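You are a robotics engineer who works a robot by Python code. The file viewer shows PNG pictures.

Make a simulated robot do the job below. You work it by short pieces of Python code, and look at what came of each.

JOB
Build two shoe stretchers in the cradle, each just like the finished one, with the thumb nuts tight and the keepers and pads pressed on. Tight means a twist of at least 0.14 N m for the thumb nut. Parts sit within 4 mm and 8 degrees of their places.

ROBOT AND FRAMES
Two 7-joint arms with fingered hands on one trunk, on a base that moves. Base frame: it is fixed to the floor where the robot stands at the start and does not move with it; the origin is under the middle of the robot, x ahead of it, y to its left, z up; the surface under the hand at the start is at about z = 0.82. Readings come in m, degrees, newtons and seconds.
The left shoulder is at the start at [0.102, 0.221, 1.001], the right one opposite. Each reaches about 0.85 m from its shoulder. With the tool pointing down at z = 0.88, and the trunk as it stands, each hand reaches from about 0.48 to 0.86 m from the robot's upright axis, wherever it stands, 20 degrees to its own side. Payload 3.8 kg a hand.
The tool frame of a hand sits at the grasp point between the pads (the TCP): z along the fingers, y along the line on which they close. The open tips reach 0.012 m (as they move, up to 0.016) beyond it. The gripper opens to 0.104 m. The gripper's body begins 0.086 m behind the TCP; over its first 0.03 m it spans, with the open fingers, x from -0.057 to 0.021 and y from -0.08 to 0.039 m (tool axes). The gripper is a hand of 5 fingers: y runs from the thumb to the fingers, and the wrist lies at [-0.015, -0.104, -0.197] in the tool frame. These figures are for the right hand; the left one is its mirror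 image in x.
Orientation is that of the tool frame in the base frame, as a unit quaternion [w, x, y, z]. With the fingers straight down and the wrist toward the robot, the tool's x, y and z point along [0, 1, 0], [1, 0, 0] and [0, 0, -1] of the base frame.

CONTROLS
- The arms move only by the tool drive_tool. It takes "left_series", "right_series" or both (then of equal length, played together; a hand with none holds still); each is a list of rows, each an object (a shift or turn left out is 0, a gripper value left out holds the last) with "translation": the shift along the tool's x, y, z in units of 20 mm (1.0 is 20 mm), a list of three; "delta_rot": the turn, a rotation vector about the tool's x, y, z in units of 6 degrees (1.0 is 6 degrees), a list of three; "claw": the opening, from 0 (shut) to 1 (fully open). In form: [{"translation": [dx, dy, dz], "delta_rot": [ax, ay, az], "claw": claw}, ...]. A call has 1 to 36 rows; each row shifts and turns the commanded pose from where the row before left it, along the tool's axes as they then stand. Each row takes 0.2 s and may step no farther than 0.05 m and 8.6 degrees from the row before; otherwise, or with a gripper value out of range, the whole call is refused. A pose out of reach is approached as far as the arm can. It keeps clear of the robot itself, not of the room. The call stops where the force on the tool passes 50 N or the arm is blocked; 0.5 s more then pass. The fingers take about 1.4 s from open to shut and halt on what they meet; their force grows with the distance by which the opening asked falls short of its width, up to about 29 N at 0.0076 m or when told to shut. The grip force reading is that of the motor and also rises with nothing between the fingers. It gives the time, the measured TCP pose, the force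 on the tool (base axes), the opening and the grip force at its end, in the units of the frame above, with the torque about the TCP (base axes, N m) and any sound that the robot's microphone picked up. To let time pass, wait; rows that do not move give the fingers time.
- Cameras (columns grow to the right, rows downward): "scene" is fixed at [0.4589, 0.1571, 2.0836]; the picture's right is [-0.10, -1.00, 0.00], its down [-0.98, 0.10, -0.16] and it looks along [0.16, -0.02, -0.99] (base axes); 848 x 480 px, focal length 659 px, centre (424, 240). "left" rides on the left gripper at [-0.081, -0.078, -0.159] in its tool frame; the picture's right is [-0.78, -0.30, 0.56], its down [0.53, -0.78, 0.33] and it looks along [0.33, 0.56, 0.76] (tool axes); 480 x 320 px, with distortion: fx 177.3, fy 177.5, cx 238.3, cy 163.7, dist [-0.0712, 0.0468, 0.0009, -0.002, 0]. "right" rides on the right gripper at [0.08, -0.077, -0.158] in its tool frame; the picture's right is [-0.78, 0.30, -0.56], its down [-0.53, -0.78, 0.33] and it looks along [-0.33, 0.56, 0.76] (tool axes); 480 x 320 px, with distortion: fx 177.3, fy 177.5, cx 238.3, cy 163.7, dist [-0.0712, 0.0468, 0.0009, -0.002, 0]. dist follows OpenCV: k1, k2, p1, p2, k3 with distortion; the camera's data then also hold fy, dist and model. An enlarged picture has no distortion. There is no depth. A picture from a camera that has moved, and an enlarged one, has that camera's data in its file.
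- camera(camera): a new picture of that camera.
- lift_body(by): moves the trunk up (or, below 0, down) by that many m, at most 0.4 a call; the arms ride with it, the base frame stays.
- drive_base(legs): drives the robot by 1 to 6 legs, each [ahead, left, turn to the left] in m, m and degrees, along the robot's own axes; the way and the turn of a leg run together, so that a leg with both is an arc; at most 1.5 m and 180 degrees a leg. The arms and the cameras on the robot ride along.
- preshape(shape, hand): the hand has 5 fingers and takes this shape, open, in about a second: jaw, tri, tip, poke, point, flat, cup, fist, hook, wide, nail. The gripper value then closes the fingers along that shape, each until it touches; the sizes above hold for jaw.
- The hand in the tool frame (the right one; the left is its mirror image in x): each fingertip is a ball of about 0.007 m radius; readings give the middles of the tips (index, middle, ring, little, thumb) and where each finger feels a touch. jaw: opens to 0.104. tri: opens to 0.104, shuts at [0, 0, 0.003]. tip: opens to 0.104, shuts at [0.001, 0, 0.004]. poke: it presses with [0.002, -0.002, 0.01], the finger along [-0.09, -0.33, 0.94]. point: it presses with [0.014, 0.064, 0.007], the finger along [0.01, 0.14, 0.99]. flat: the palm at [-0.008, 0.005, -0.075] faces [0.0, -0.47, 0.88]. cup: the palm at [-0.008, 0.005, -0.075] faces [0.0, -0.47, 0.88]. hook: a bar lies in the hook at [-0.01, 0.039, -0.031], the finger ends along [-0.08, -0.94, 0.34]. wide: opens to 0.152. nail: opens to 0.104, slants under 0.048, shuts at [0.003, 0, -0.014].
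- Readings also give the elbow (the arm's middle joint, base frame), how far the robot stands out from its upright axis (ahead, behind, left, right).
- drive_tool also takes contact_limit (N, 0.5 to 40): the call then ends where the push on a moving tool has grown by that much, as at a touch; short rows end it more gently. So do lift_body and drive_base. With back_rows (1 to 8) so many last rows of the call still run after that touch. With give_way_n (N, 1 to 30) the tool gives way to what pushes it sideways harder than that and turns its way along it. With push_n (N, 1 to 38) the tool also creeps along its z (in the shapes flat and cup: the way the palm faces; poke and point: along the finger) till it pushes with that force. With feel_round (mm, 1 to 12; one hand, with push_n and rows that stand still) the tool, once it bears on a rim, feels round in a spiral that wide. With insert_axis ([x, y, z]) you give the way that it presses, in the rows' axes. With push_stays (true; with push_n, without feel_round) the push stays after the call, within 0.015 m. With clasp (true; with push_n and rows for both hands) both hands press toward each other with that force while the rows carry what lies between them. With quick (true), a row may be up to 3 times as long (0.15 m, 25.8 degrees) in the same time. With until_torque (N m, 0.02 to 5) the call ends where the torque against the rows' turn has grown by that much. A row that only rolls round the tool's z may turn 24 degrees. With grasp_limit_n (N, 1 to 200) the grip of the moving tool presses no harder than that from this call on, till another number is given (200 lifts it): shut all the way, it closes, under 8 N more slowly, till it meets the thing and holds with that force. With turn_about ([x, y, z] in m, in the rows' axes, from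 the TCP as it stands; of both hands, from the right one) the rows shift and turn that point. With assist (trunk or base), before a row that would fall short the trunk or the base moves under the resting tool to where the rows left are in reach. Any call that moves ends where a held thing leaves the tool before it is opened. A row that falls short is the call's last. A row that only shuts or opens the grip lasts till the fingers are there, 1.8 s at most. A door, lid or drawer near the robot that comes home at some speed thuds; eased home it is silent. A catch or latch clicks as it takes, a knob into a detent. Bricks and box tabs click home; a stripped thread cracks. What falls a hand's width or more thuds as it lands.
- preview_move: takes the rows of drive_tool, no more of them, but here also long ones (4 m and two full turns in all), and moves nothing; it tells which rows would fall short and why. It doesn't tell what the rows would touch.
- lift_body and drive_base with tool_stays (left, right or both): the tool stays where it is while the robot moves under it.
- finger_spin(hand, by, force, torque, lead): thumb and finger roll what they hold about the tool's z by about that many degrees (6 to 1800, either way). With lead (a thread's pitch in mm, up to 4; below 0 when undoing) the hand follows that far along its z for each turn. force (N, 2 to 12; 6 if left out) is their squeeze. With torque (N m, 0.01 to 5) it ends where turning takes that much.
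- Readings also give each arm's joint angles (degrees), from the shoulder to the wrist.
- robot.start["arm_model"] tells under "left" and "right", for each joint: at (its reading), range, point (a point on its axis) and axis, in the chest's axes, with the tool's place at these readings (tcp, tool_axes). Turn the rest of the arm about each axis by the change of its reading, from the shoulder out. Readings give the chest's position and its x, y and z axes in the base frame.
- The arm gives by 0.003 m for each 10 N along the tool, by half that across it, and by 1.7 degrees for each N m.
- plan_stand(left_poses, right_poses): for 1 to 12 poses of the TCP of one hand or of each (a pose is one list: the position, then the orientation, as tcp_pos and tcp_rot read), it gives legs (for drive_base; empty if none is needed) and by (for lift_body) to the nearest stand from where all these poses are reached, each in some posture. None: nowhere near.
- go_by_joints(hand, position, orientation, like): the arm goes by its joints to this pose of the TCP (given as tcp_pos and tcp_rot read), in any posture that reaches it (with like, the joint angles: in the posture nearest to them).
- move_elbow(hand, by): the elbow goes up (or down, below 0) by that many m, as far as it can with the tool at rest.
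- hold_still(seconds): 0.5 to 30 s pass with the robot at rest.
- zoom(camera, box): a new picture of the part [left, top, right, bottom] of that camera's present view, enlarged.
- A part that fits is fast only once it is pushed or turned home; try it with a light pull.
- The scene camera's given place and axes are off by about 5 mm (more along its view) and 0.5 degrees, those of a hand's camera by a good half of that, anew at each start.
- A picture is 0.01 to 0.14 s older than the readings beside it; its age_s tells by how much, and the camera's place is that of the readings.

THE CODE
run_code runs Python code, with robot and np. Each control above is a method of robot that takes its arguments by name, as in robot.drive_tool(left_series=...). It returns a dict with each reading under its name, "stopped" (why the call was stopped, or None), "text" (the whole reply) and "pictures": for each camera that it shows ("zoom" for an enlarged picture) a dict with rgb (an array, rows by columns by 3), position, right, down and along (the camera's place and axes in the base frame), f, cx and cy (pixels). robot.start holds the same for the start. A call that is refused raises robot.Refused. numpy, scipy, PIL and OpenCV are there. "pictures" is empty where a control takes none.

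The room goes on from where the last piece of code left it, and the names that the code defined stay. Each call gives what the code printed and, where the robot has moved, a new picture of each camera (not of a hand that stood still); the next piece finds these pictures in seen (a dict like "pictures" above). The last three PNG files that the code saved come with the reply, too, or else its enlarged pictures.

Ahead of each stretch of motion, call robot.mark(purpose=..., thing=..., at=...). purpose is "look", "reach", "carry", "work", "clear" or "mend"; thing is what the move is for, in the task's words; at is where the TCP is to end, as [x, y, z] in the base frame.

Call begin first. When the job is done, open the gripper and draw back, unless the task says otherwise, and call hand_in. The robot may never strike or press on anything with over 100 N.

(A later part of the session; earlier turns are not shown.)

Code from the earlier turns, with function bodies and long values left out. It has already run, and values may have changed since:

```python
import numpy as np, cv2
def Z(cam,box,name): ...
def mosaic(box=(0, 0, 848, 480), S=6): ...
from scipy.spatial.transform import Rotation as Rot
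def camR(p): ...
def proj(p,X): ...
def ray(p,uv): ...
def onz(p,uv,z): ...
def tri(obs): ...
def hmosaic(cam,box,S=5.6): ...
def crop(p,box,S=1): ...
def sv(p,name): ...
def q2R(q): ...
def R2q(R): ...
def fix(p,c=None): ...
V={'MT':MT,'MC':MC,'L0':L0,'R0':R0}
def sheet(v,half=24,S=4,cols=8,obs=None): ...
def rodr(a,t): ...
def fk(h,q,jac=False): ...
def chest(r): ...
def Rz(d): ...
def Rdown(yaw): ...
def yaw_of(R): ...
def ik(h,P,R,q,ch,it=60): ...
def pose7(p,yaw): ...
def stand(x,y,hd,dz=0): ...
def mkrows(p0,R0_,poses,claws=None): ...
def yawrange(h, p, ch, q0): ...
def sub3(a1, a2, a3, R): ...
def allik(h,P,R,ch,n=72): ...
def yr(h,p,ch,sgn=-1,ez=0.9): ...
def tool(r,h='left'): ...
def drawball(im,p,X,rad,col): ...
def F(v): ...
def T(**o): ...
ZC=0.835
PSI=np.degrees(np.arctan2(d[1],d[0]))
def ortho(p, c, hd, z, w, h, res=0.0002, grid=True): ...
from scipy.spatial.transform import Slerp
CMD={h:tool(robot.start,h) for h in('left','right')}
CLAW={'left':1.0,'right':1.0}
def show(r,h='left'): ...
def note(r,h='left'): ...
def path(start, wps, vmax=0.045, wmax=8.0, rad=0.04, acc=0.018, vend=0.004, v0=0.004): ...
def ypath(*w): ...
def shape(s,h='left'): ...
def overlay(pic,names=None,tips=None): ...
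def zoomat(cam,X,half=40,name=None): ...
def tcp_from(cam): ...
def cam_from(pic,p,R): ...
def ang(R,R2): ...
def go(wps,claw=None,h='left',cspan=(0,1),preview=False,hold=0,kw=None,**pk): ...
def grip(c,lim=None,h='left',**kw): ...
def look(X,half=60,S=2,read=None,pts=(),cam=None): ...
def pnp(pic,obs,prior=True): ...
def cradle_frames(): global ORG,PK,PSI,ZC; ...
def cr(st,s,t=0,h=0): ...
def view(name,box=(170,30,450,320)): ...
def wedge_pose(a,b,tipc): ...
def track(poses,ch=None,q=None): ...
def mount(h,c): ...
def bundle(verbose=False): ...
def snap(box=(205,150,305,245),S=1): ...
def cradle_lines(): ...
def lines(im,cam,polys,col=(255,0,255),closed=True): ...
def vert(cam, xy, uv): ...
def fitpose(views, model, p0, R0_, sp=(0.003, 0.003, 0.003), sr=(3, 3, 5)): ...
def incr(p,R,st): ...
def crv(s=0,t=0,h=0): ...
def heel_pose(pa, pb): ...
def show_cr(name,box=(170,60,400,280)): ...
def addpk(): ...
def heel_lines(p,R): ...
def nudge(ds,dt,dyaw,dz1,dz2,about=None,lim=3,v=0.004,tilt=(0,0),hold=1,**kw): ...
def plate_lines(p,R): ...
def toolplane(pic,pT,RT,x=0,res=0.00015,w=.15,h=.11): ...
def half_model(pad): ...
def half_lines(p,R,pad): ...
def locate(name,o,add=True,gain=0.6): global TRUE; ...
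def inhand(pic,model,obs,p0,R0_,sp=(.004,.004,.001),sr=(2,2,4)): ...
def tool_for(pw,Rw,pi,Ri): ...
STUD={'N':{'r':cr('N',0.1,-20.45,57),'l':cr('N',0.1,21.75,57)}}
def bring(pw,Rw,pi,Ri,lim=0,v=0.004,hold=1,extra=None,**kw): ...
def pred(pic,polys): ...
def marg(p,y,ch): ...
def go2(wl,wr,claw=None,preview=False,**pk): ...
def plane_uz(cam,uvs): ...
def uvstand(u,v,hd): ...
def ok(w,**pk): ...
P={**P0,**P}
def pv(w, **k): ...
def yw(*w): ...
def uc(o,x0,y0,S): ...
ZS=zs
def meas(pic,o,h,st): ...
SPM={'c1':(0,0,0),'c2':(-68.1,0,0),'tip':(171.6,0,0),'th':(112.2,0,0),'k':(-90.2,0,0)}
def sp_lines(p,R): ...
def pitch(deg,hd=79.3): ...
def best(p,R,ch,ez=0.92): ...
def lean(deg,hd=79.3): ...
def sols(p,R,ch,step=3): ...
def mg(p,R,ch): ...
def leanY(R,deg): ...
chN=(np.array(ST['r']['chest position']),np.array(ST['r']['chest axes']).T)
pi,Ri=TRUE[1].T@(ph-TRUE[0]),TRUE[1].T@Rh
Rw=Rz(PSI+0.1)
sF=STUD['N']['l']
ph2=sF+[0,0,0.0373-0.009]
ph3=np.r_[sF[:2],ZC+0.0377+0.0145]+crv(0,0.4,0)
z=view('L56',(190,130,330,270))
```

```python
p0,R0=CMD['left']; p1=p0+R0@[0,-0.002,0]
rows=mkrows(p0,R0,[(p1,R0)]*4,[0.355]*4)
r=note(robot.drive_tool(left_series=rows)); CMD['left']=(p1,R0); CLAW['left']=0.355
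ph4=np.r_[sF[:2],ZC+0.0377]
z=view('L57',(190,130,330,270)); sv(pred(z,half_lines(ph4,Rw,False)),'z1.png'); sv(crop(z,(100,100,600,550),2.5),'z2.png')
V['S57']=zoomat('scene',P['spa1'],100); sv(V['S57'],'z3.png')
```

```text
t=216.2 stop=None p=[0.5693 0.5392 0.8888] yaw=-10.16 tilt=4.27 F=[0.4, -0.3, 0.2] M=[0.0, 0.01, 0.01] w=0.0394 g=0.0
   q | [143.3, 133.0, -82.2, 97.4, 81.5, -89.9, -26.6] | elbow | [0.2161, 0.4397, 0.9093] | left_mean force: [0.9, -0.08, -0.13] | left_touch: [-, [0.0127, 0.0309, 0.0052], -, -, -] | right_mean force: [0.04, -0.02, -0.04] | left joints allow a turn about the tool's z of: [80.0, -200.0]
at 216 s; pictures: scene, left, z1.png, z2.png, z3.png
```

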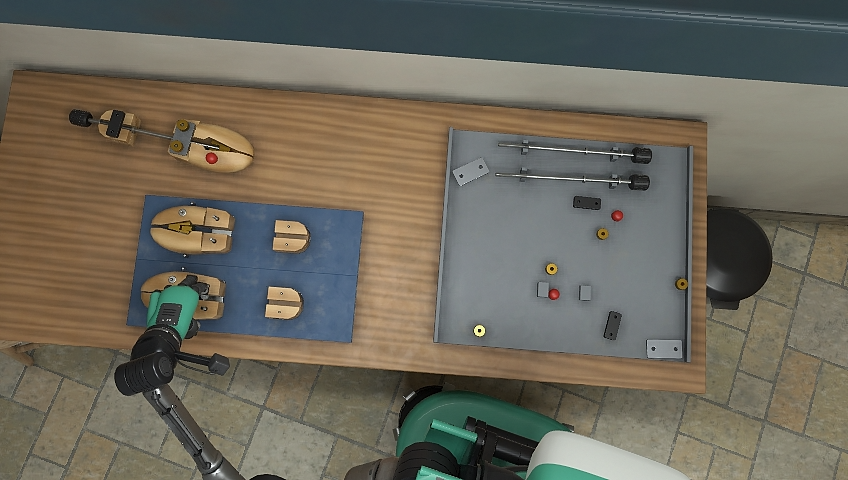

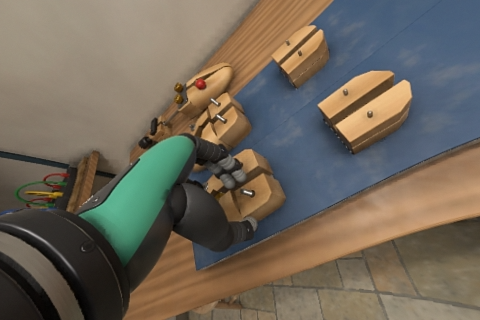

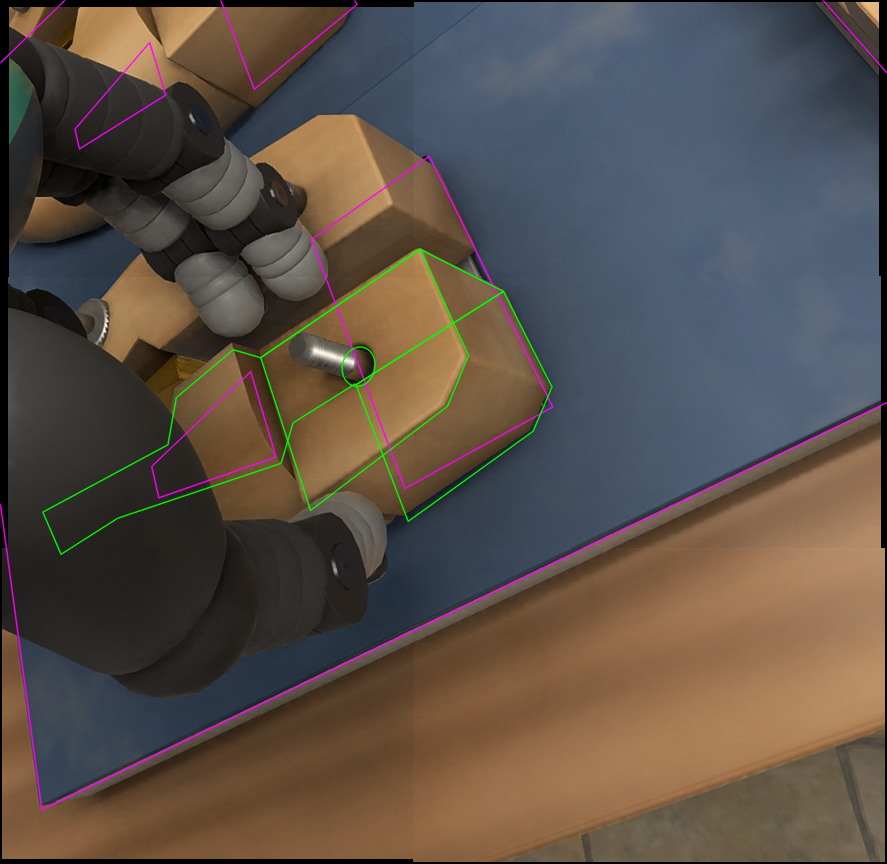

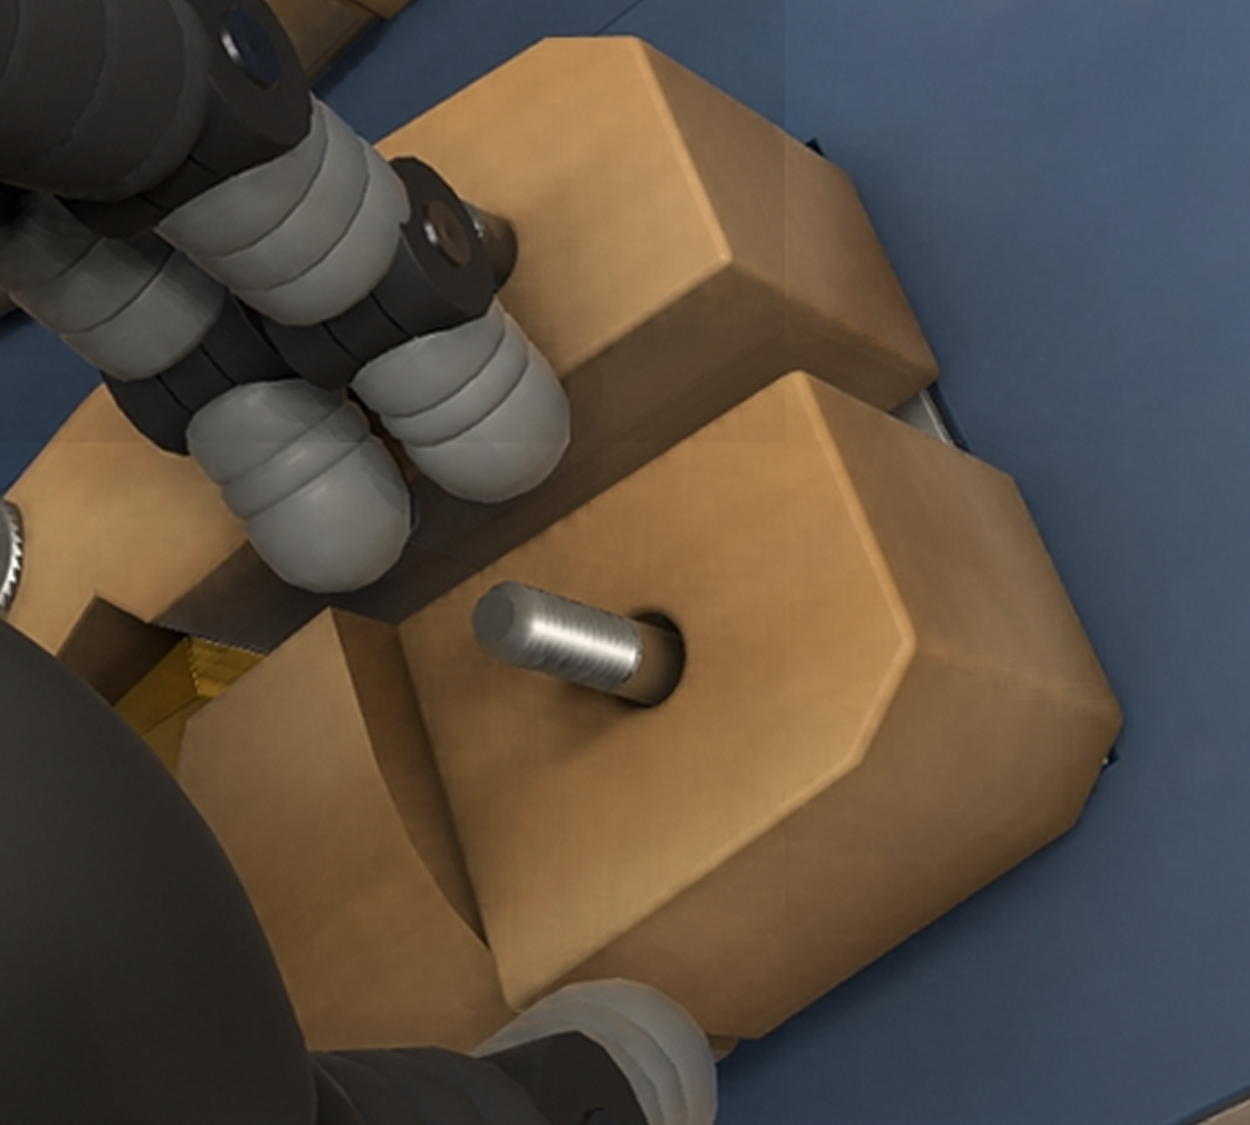

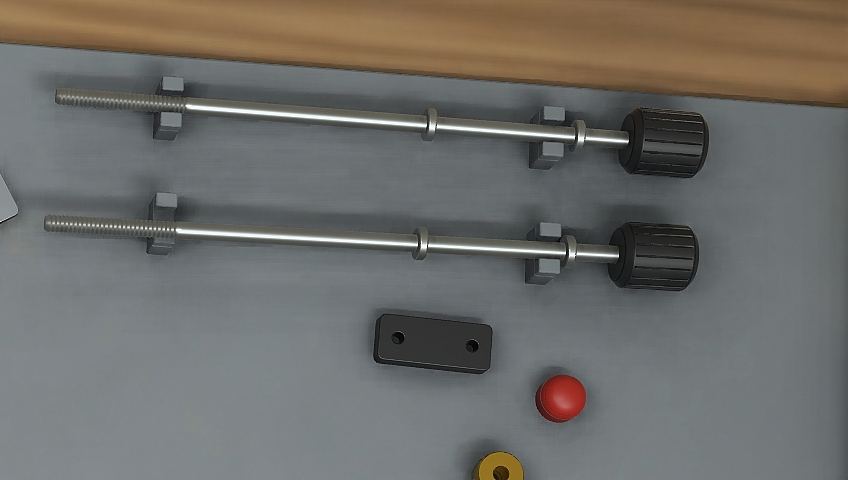

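```python
c52=pnp(V['L52'],{'s1a':(383,287),'s1b':(499,242),'spfb3':(832,53),'spfb4':(805,116),'n2':(705,1297),'spfa3':(746,260),'spb0':(622,88)})
c49=pnp(V['L49'],{'Chole':(476,690),'spb2':(606,1168),'spfb2':(646,1247),'spfb1':(585,1243),'spfa1':(813,1263),'spfa2':(908,1280)})
cS=fix(V['S57'])
pa,Ra=fitpose([(cS,{'tip':(45.5,222.5),'th':(177,231),'c1':(420.5,243),'c2':(569,250)}),(c52,{'tip':(506,277),'th':(728,316)}),(c49,{'c2':(846,1197)})],SPM,P['spa1']+[0,0.003,0.002],Rz(81),sp=(.005,.005,.005),sr=(10,10,5))
print(pa,np.degrees(Rot.from_matrix(Ra).as_euler('ZYX')),'tip',pa+Ra@[.1716,0,0],'rear fork',pa+Ra@[-.06,0,0],'knob',pa+Ra@[-.1075,0,0])
def knob_lines(p,R):
    t=np.linspace(0,2*np.pi,32); ring=lambda s,r_:p+np.c_[s+0*t,r_*np.cos(t),r_*np.sin(t)]/1000@R.T
    return [ring(-90,11.5),ring(-94,15),ring(-121.5,15),ring(-125,11.5),ring(-66.1,7),ring(-70.1,7)]
pb=P['spb1'].copy(); pb[2]=ZS; Rb=Rz(79.27)
sv(lines(crop(V['L49'],(440,780,920,1260),3)['rgb'],crop(c49,(440,780,920,1260),3),knob_lines(pa,Ra)+knob_lines(pb,Rb),(0,255,0)),'z1.png')
sv(lines(crop(V['S57'],(520,90,740,310),5)['rgb'],crop(cS,(520,90,740,310),5),knob_lines(pa,Ra)+knob_lines(pb,Rb),(0,255,0)),'z2.png')
```

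```text
pnp res [0.6, -0.9, 0.9, -0.1, -1.2, 0.2, -0.5, 0.4, 0.6, 0.3, -0.8, 0.4, 0.5, -1.0] d [ 1.1552  0.2794 -0.1883] [-0.0343  0.0292 -0.1258]
  vision tcp [ 0.673  -0.0542  0.8974] yaw 39.03 minus cmd [ 102.8371 -594.4815    8.8166] [-4.4765 -0.8753 49.1637] minus reading [-1.2845  0.2484 -0.0026]
pnp res [-0.2, -0.9, 1.3, 0.8, 0.6, 1.4, -1.0, -1.3, 0.0, 0.9, -0.4, -1.0] d [-0.0941 -0.6621 -1.1863] [-0.0293  0.0126 -0.0116]
  vision tcp [ 0.727  -0.371   0.8995] yaw -91.10 minus cmd [ 156.813  -911.3317   10.899 ] [ 12.6255 -14.9331 -80.1495] minus reading [-1.2086 -0.6019 -0.4203]
fit res [-0.1, 1.4, -1.1, -0.2, 0.1, 0.7, -0.8, 1.6, -0.6, 0.5, 1.4, -1.8, -0.3, -0.0]
  shift [-1.6716 -0.0883  0.8357] turn [ 2.5814 -0.4299  0.3854] sd [0.33 0.12 0.45] [1.54 9.88 0.26]
[ 0.7409 -0.1993  0.8508] [81.3861 -2.6168 -0.0296] tip [ 0.7666 -0.0298  0.8586] rear fork [ 0.7319 -0.2585  0.8481] knob [ 0.7248 -0.3054  0.8459]
at 216 s; pictures: z1.png, z2.png
```

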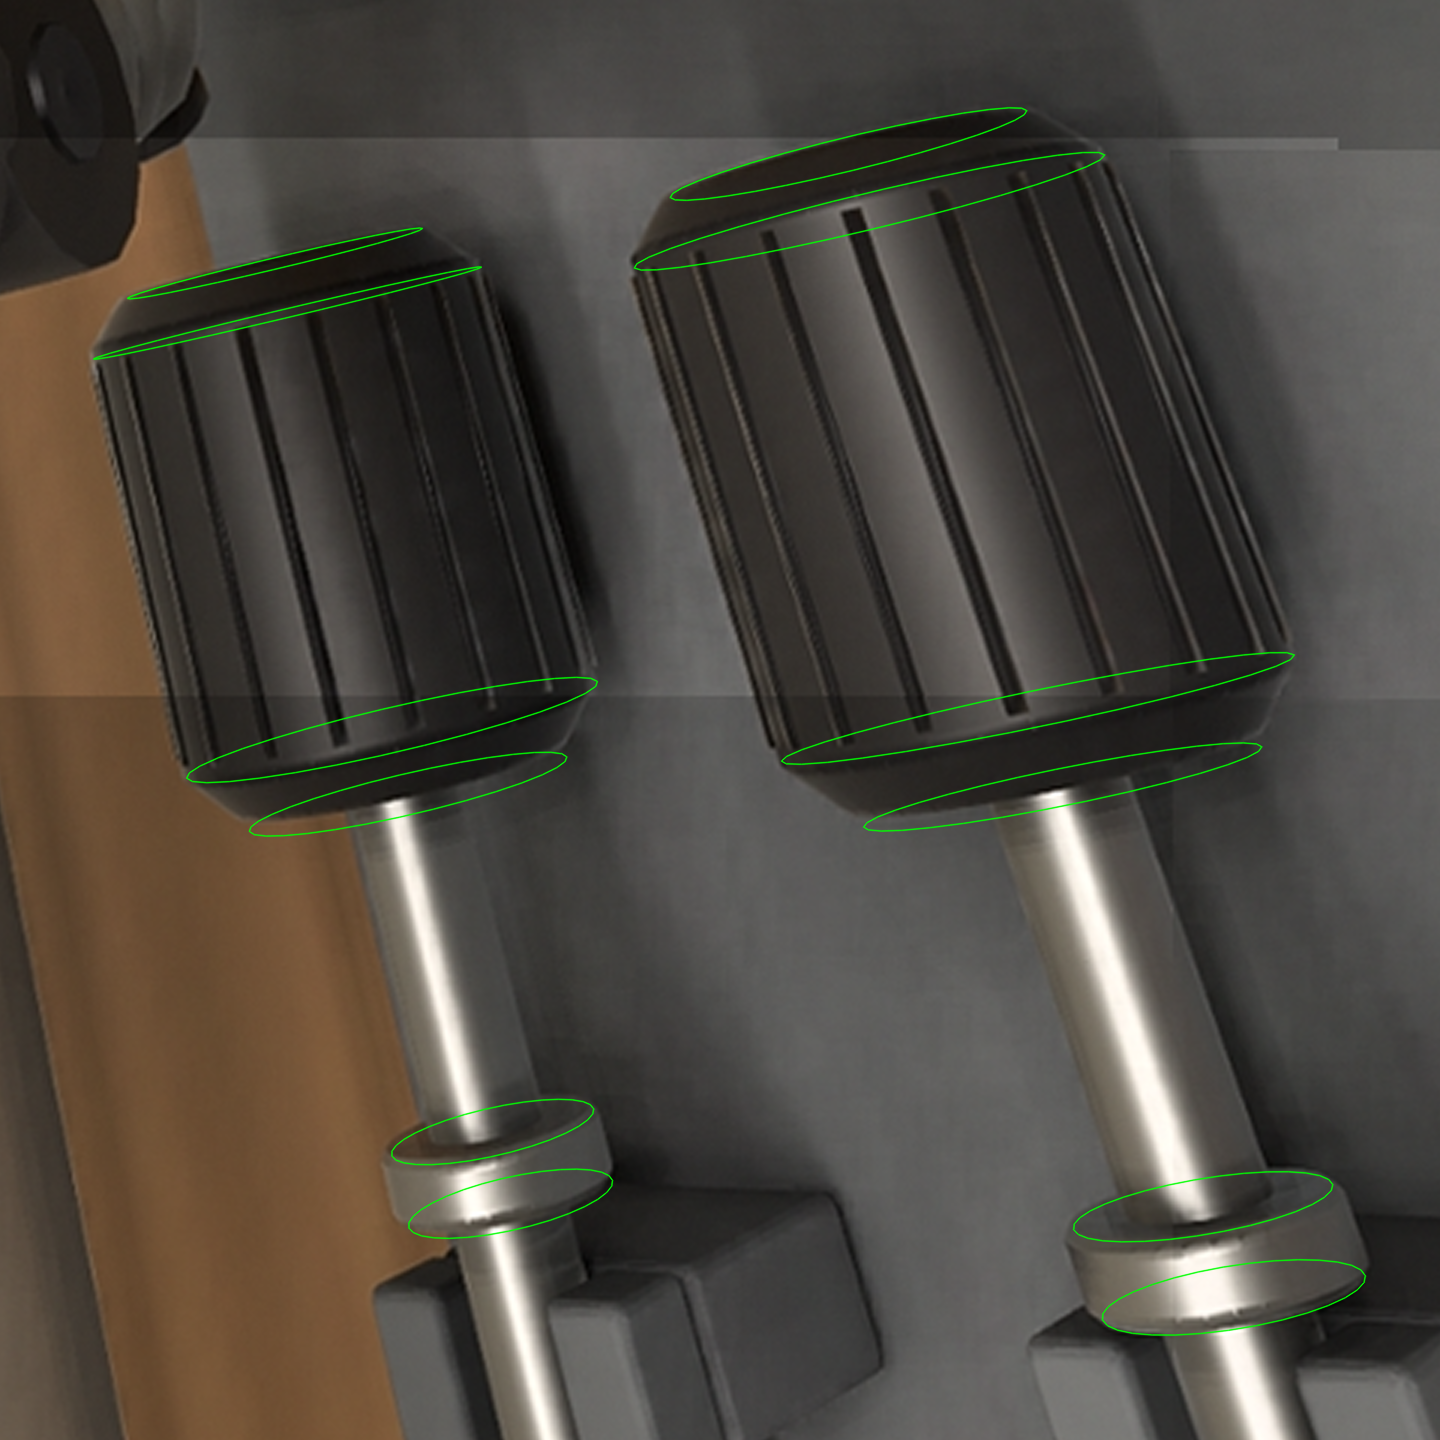

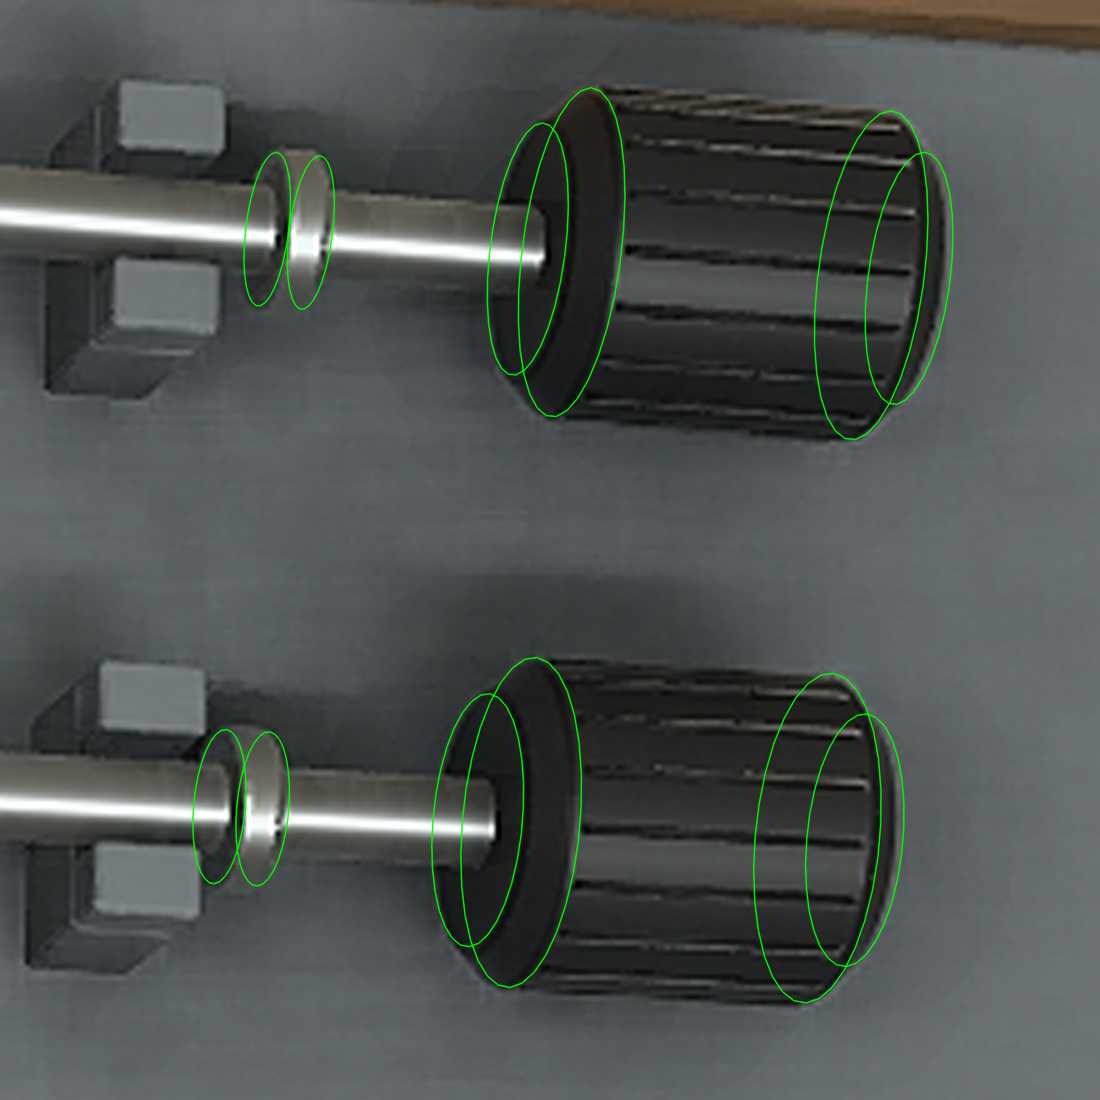

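```python
def Rx(d): return Rot.from_rotvec([np.radians(d),0,0]).as_matrix()
def Ry(d): return Rot.from_rotvec([0,np.radians(d),0]).as_matrix()
def knob_grasp(p,R,psi,phi=6,hT=10.7):
    Rs=R@Rx(-psi); Rt=Rs@Ry(-phi)@Rdown(-180)
    tp=p+Rs@np.array([-86.1,0,hT])/1000-Rt@np.array([0,-24.8,2.9])/1000
    return tp,Rt,Rs
Ra=Rz(81.39)@Ry(-2.5)
gK,RK,Rs_=knob_grasp(pa,Ra,15); print(gK,RK.round(3),mg(gK,RK,chN),mg(gK+[-.01,0,.06],RK,chN))
p0,R0=CMD['left']
sl=Slerp([0,1],Rot.from_matrix([R0,RK]))
w=[(p0+[0,0,0.055],R0),(np.array([0.65,0.2,0.955]),sl(0.4).as_matrix()),(gK-RK[:,2]*0.065,RK),(gK-RK[:,2]*0.028,RK)]
if ok(w+[(gK,RK)],acc=0.012):
    robot.mark(purpose='reach',thing='spindle',at=[float(v) for v in gK])
    r=go(w,claw=0.43,cspan=(0.4,0.8),hold=2,acc=0.012)
    z=view('L58',(190,110,380,310)); sv(lines(overlay(z,tips=r),fix(z),knob_lines(pa,Ra)+knob_lines(pb,Rb),(0,255,0)),'z1.png')
    V['S58']=zoomat('scene',cr('N',40,0,30),70); sv(V['S58'],'z2.png')
    V['S58h']=zoomat('scene',cr('N',-138,0,30),70); sv(V['S58h'],'z3.png')
```

```text
[ 0.7214 -0.309   0.8566] [[ 0.953 -0.121  0.276]
 [-0.156 -0.982  0.106]
 [ 0.259 -0.144 -0.955]] 29 28
26 rows: every row is in reach
t=221.7 stop=None p=[ 0.7132 -0.3132  0.8853] yaw=-96.90 tilt=17.35 F=[-0.5, 0.4, -0.3] M=[0.01, 0.02, 0.02] w=0.0429 g=0.0
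   q | [117.5, 6.2, -90.8, 44.5, 102.1, -65.1, -40.4] | elbow | [0.5129, 0.0471, 1.0552] | left_mean force: [-0.19, -0.24, 0.25] | right_mean force: [0.07, -0.27, -0.02] | left joints allow a turn about the tool's z of: [10.0, -120.0]
   rows 27 err mm [-0.4875 -1.2345  1.9861] deg [-0.0824 -0.1656  0.1213]
at 222 s; pictures: scene, left, z1.png, z2.png, z3.png
```

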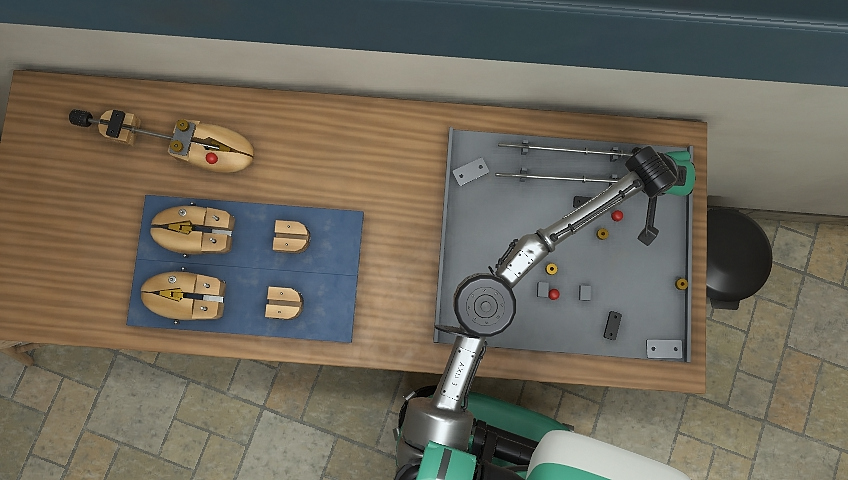

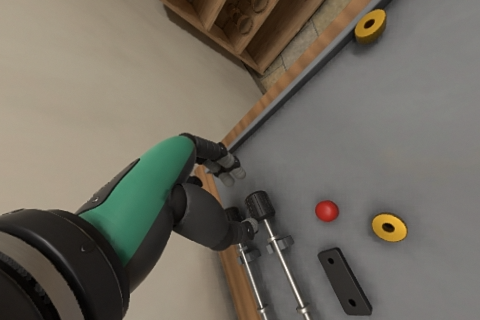

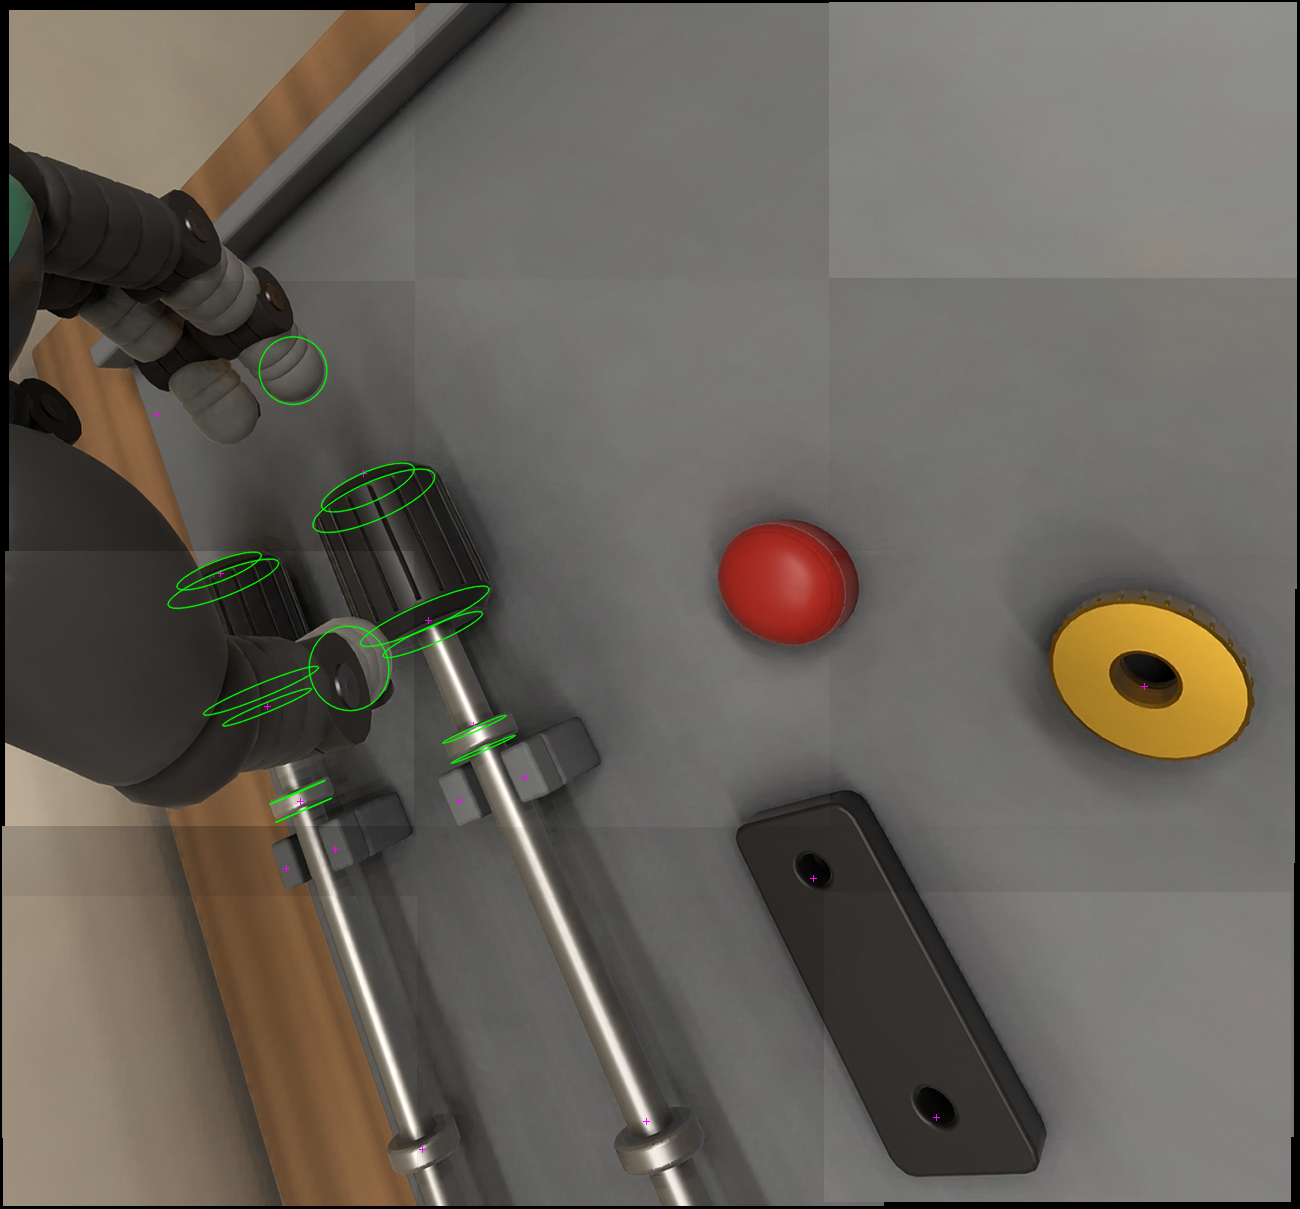

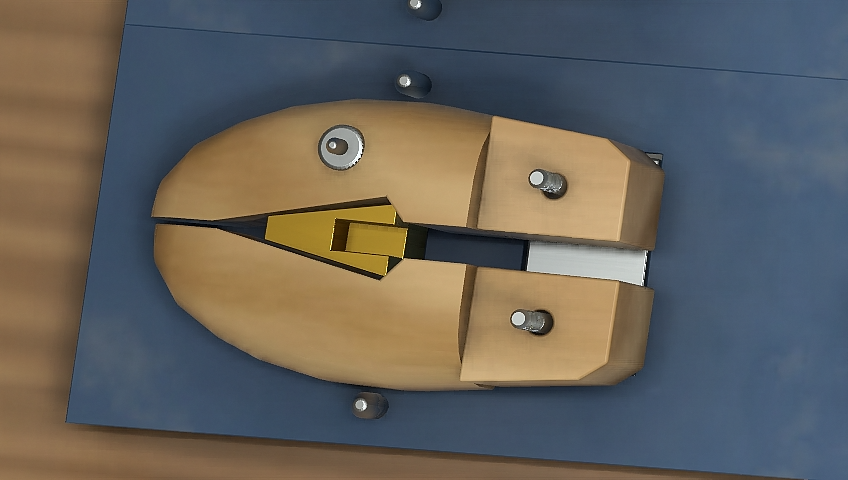

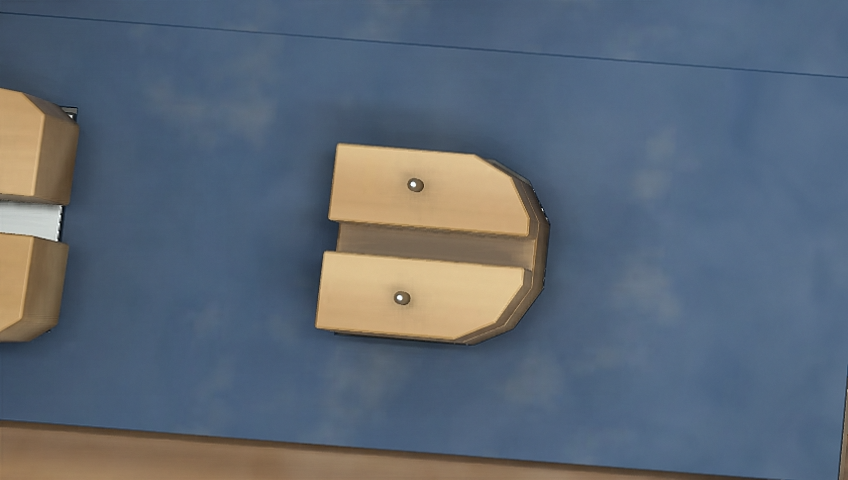

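```python
c=locate('L58',{'k1a':(935,1107),'k1b':(813,870),'n3':(1146,679),'spb1':(424,1144),'spb2':(301,799),'spfa1':(461,796),'spfa2':(526,771),'spfb2':(337,845)},gain=0.7)
pa,Ra=fitpose([(fix(V['S57']),{'tip':(45.5,222.5),'th':(177,231),'c1':(420.5,243),'c2':(569,250)}),(c52,{'tip':(506,277),'th':(728,316)}),(c49,{'c2':(846,1197)}),(c,{'c1':(659,1140),'c2':(480,734)})],SPM,pa,Ra,sp=(.005,.005,.005),sr=(1,1,5))
e=np.degrees(Rot.from_matrix(Ra).as_euler('ZYX')); print(pa,e); Ra=Rz(e[0])@Ry(e[1])
gK,RK,Rs_=knob_grasp(pa,Ra,15,hT=10.9)
r=go([(gK,RK)],vmax=0.008,acc=0.003,hold=2)
z=view('L59',(190,130,380,310)); sv(lines(overlay(z,tips=r),fix(z),knob_lines(pa,Ra)+knob_lines(pb,Rb),(0,255,0)),'z1.png'); sv(crop(z,(130,180,530,680),2.5),'z2.png')
```

```text
pnp res [1.8, 1.5, 0.8, 1.1, -2.3, -0.5, -0.1, -0.8, 0.5, -2.1, -0.5, -1.0, -0.3, 1.4, -0.1, -0.1] d [-0.6207  0.7843 -0.3456] [-0.0066  0.1225  0.0381]
  vision tcp [ 0.7137 -0.3128  0.8857] yaw -97.02 minus cmd [ 0.0375 -0.7998  2.359 ] [0.0336 0.0167 0.0241] minus reading [0.525  0.4346 0.3729]
fit res [-0.0, 1.3, -1.1, -0.2, 0.2, 0.8, -0.7, 1.7, -0.7, 0.3, 1.2, -1.9, -0.5, 0.4, 0.2, -0.6, -0.1, 0.1]
  shift [-0.0733  0.0097  0.1667] turn [ 0.0875 -0.0132 -0.0305] sd [0.27 0.09 0.36] [0.22 0.99 0.12]
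[ 0.7408 -0.1992  0.851 ] [81.3595 -2.5885  0.0001]
t=223.3 stop=None p=[ 0.7218 -0.3084  0.8576] yaw=-96.78 tilt=17.35 F=[0.0, -0.6, 0.5] M=[0.04, 0.0, 0.01] w=0.0429 g=0.1
   q | [114.0, 6.3, -91.5, 43.5, 101.4, -62.5, -42.2] | elbow | [0.5141, 0.0472, 1.0419] | left_mean force: [0.19, -0.07, 1.14] | left_touch: [-, -, -, -, [-0.0011, -0.033, 0.0121]] | right_mean force: [-0.1, -0.16, -0.72] | left joints allow a turn about the tool's z of: [10.0, -120.0]
   rows 7 err mm [0.5586 0.5828 0.8431] deg [-0.1855 -0.1598  0.2647]
at 223 s; pictures: scene, left, z1.png, z2.png
```

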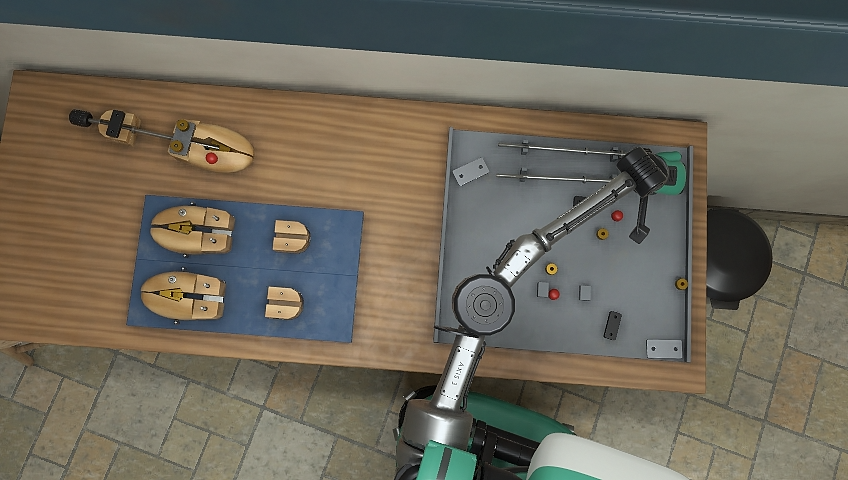

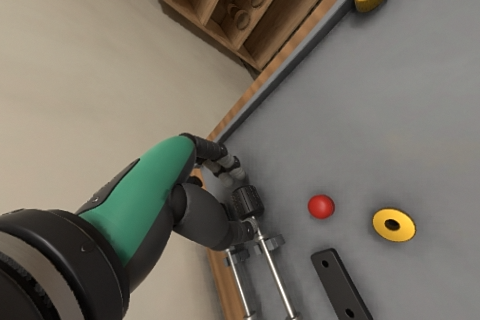

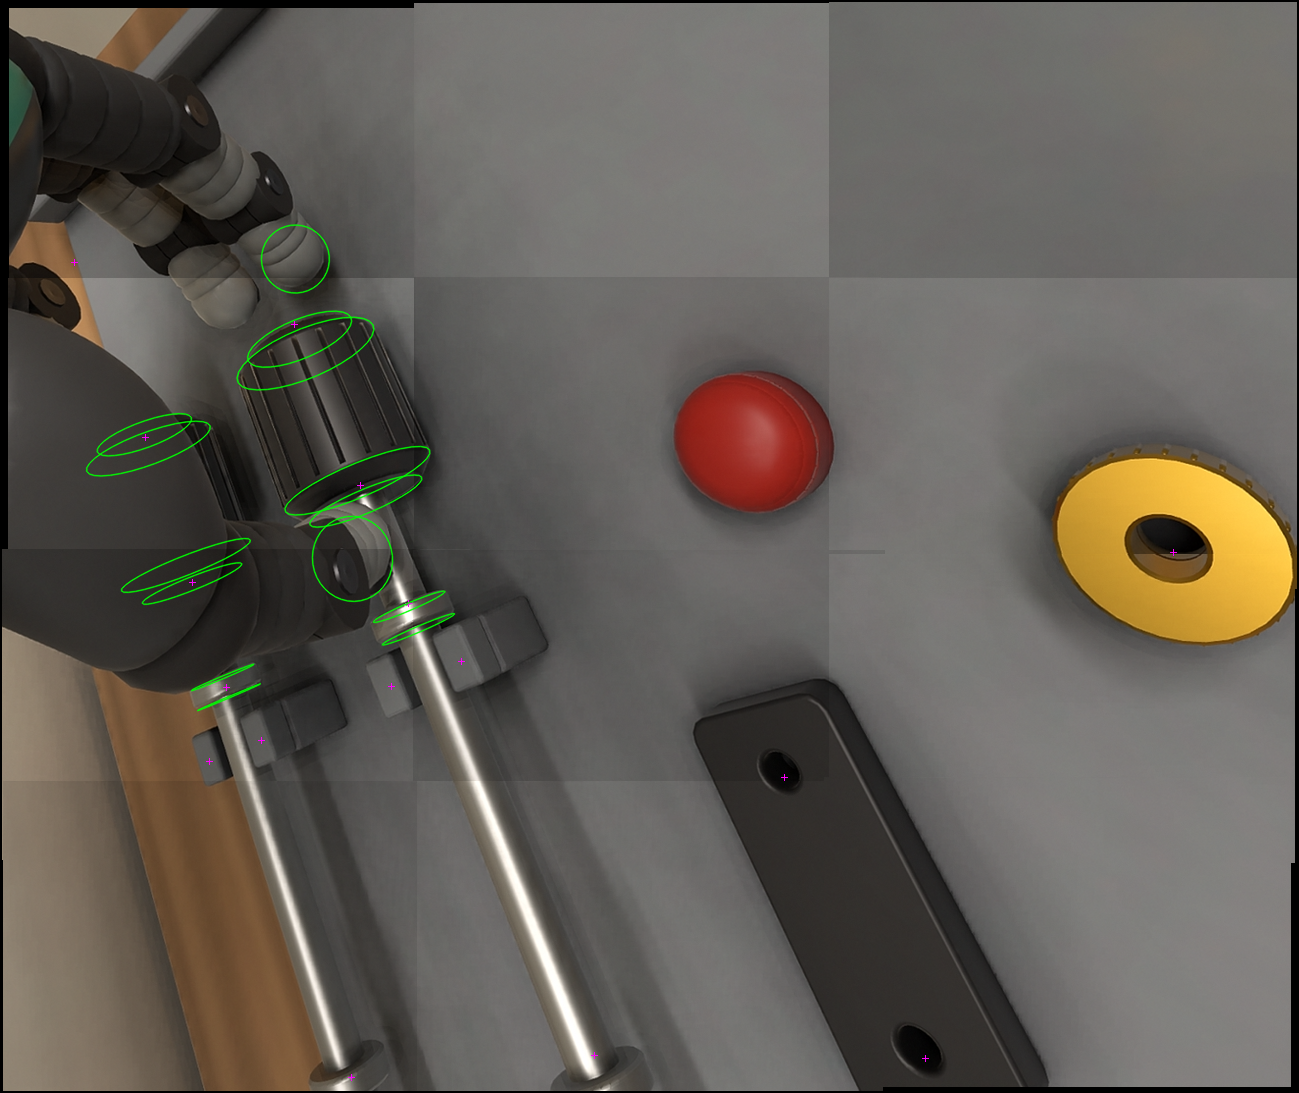

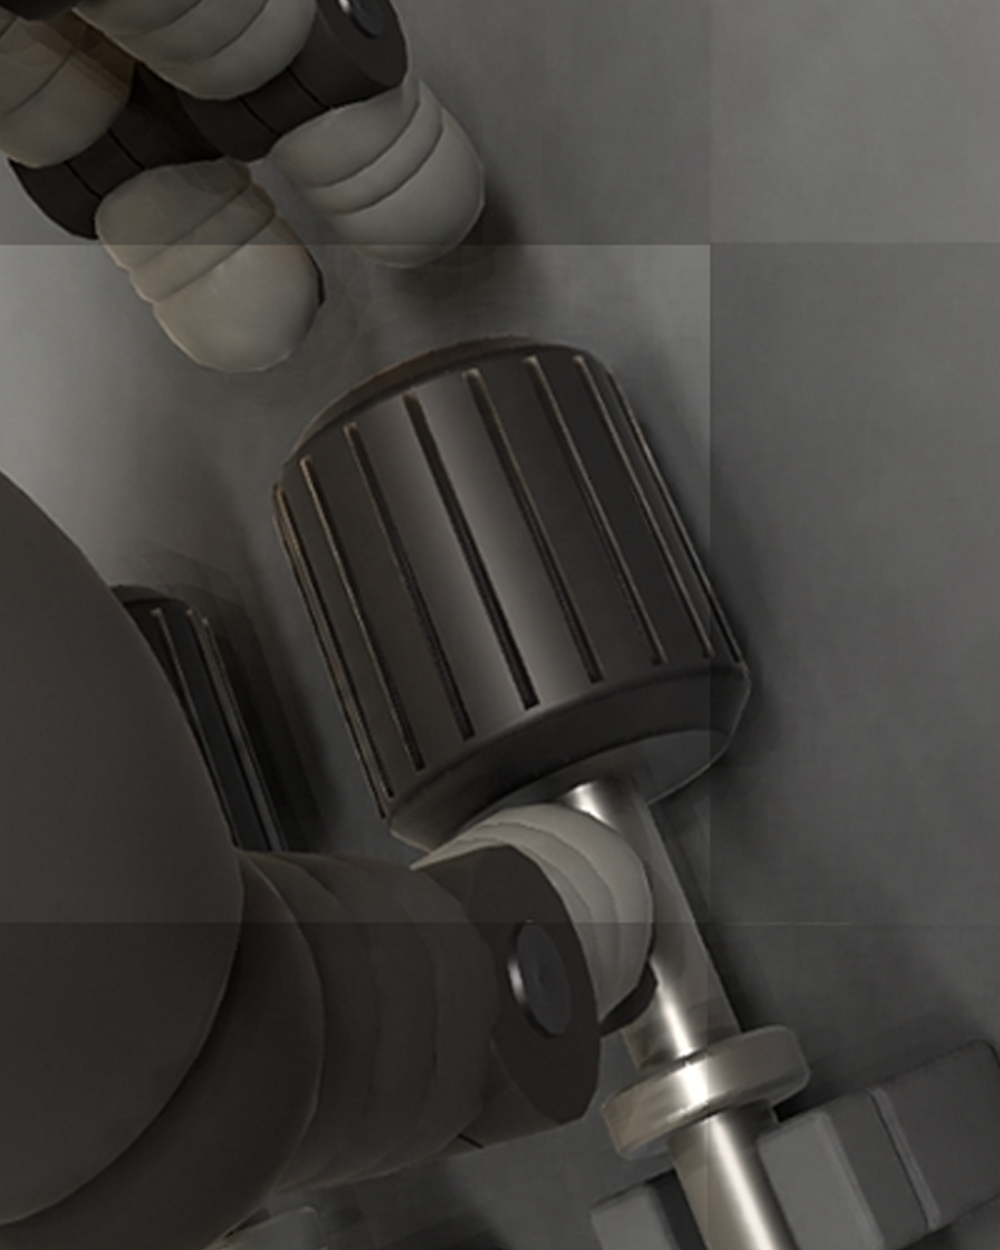

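```python
c=locate('L59',{'k1a':(917,1049),'k1b':(779,771),'n3':(1169,548),'spb2':(227,686),'spfa1':(391,682),'spfa2':(461,656),'spfb2':(261,737),'spfb1':(209,756)},gain=0.7)
pT,RT=TRUE
ax=lambda t,p=pT,R=RT: np.round(Rs_.T@(p+R@np.array(t)-pa)*1000,1)
print('nail',ax([-0.0011,-0.033,0.0121]),'thumb',ax(r['left_fingertips'][4]),'fingers',ax(r['left_fingertips'][0]),ax(r['left_fingertips'][1]))
piv=pT+RT@np.array([0,-0.0248,0.0029]); dR=Rs_@Ry(-6)@Rs_.T
pn=piv+dR@(pT-piv); Rn=dR@RT
print('then: nail',ax([-0.0011,-0.033,0.0121],pn,Rn),'closed thumb',ax([0,-.0248,.0029],pn,Rn),'closed fingers',ax([-.0089,.019,.0039],pn,Rn),ax([.0089,.019,.0039],pn,Rn))
```

```text
pnp res [2.6, 0.5, 1.7, 0.3, -3.3, -0.1, -0.9, -3.2, -0.0, -0.2, -0.5, 0.9, 0.0, -0.8, 0.3, 0.3] d [-0.1317  0.1329 -0.9831] [-0.0654  0.0322 -0.0511]
  vision tcp [ 0.7218 -0.3091  0.8582] yaw -96.83 minus cmd [ 0.5779 -0.0808  1.4049] [-0.1113 -0.0477  0.2327] minus reading [ 0.0194 -0.6636  0.5618]
nail [-76.9   0.3   3.8] thumb [-80.6  -1.2  13. ] fingers [-139.4    8.     5.5] [-139.4  -10.1    5.7]
then: nail [-76.1   0.3   4.8] closed thumb [-86.   -0.8  12.1] closed fingers [-128.7    7.9    2. ] [-128.6   -9.9    2. ]
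at 223 s; pictures: none, as the robot has not moved
```

```python
p0,R0=CMD['left']
dp=(pn-pT)+Rs_@np.array([0,0.7,-0.7])/1000
w=[(p0+dp,dR@R0)]
if ok(w,vmax=0.004,wmax=3):
    r=go(w,vmax=0.004,wmax=3,hold=1)
    r=grip(0.0,20)
    z=view('L60',(190,130,380,310)); sv(lines(overlay(z,tips=r),fix(z),knob_lines(pa,Ra)+knob_lines(pb,Rb),(0,255,0)),'z1.png'); sv(crop(z,(130,180,530,680),2.5),'z2.png')
    pT,RT=tool(r)
    for t in r.get('left_touch',[]):
        if t: print(ax(t,pT,RT))
```

```text
2 rows: every row is in reach
t=224.2 stop=None p=[ 0.7229 -0.3093  0.8529] yaw=-95.40 tilt=20.97 F=[0.1, -0.3, 1.7] M=[0.03, 0.0, -0.04] w=0.0441 g=0.0
   q | [114.8, 0.0, -93.3, 35.2, 99.9, -67.0, -42.6] | elbow | [0.4988, 0.0169, 1.0457] | left_touch: [-, -, -, -, [0.0012, -0.0348, 0.0123]] | left joints allow a turn about the tool's z of: [0.0, -110.0]
   rows 3 err mm [ 1.0365 -0.4876 -1.4687] deg [-0.0153 -0.1582 -0.1503]
t=225.3 stop=None p=[ 0.7227 -0.3095  0.8531] yaw=-95.28 tilt=20.97 F=[0.7, 0.2, 1.9] M=[0.07, -0.04, 0.03] w=0.028 g=20.0
   q | [114.8, 0.1, -93.4, 35.3, 99.8, -66.9, -42.5] | elbow | [0.4988, 0.0169, 1.0457] | left_mean force: [-0.45, 0.16, 1.42] | left_touch: [[-0.0092, 0.0151, 0.0048], [0.0095, 0.0156, 0.0037], -, -, [-0.0005, -0.0214, 0.0049]] | right_mean force: [-0.1, -0.25, 0.17] | left joints allow a turn about the tool's z of: [0.0, -110.0]
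   tips [[-0.0088, 0.0188, 0.0046], [0.0094, 0.0203, 0.0035], [0.0001, -0.0252, 0.0029]]
[-125.3    8.6   -0.6]
[-126.   -10.1    0.5]
[-89.6   0.    6.9]
at 225 s; pictures: scene, left, z1.png, z2.png
```

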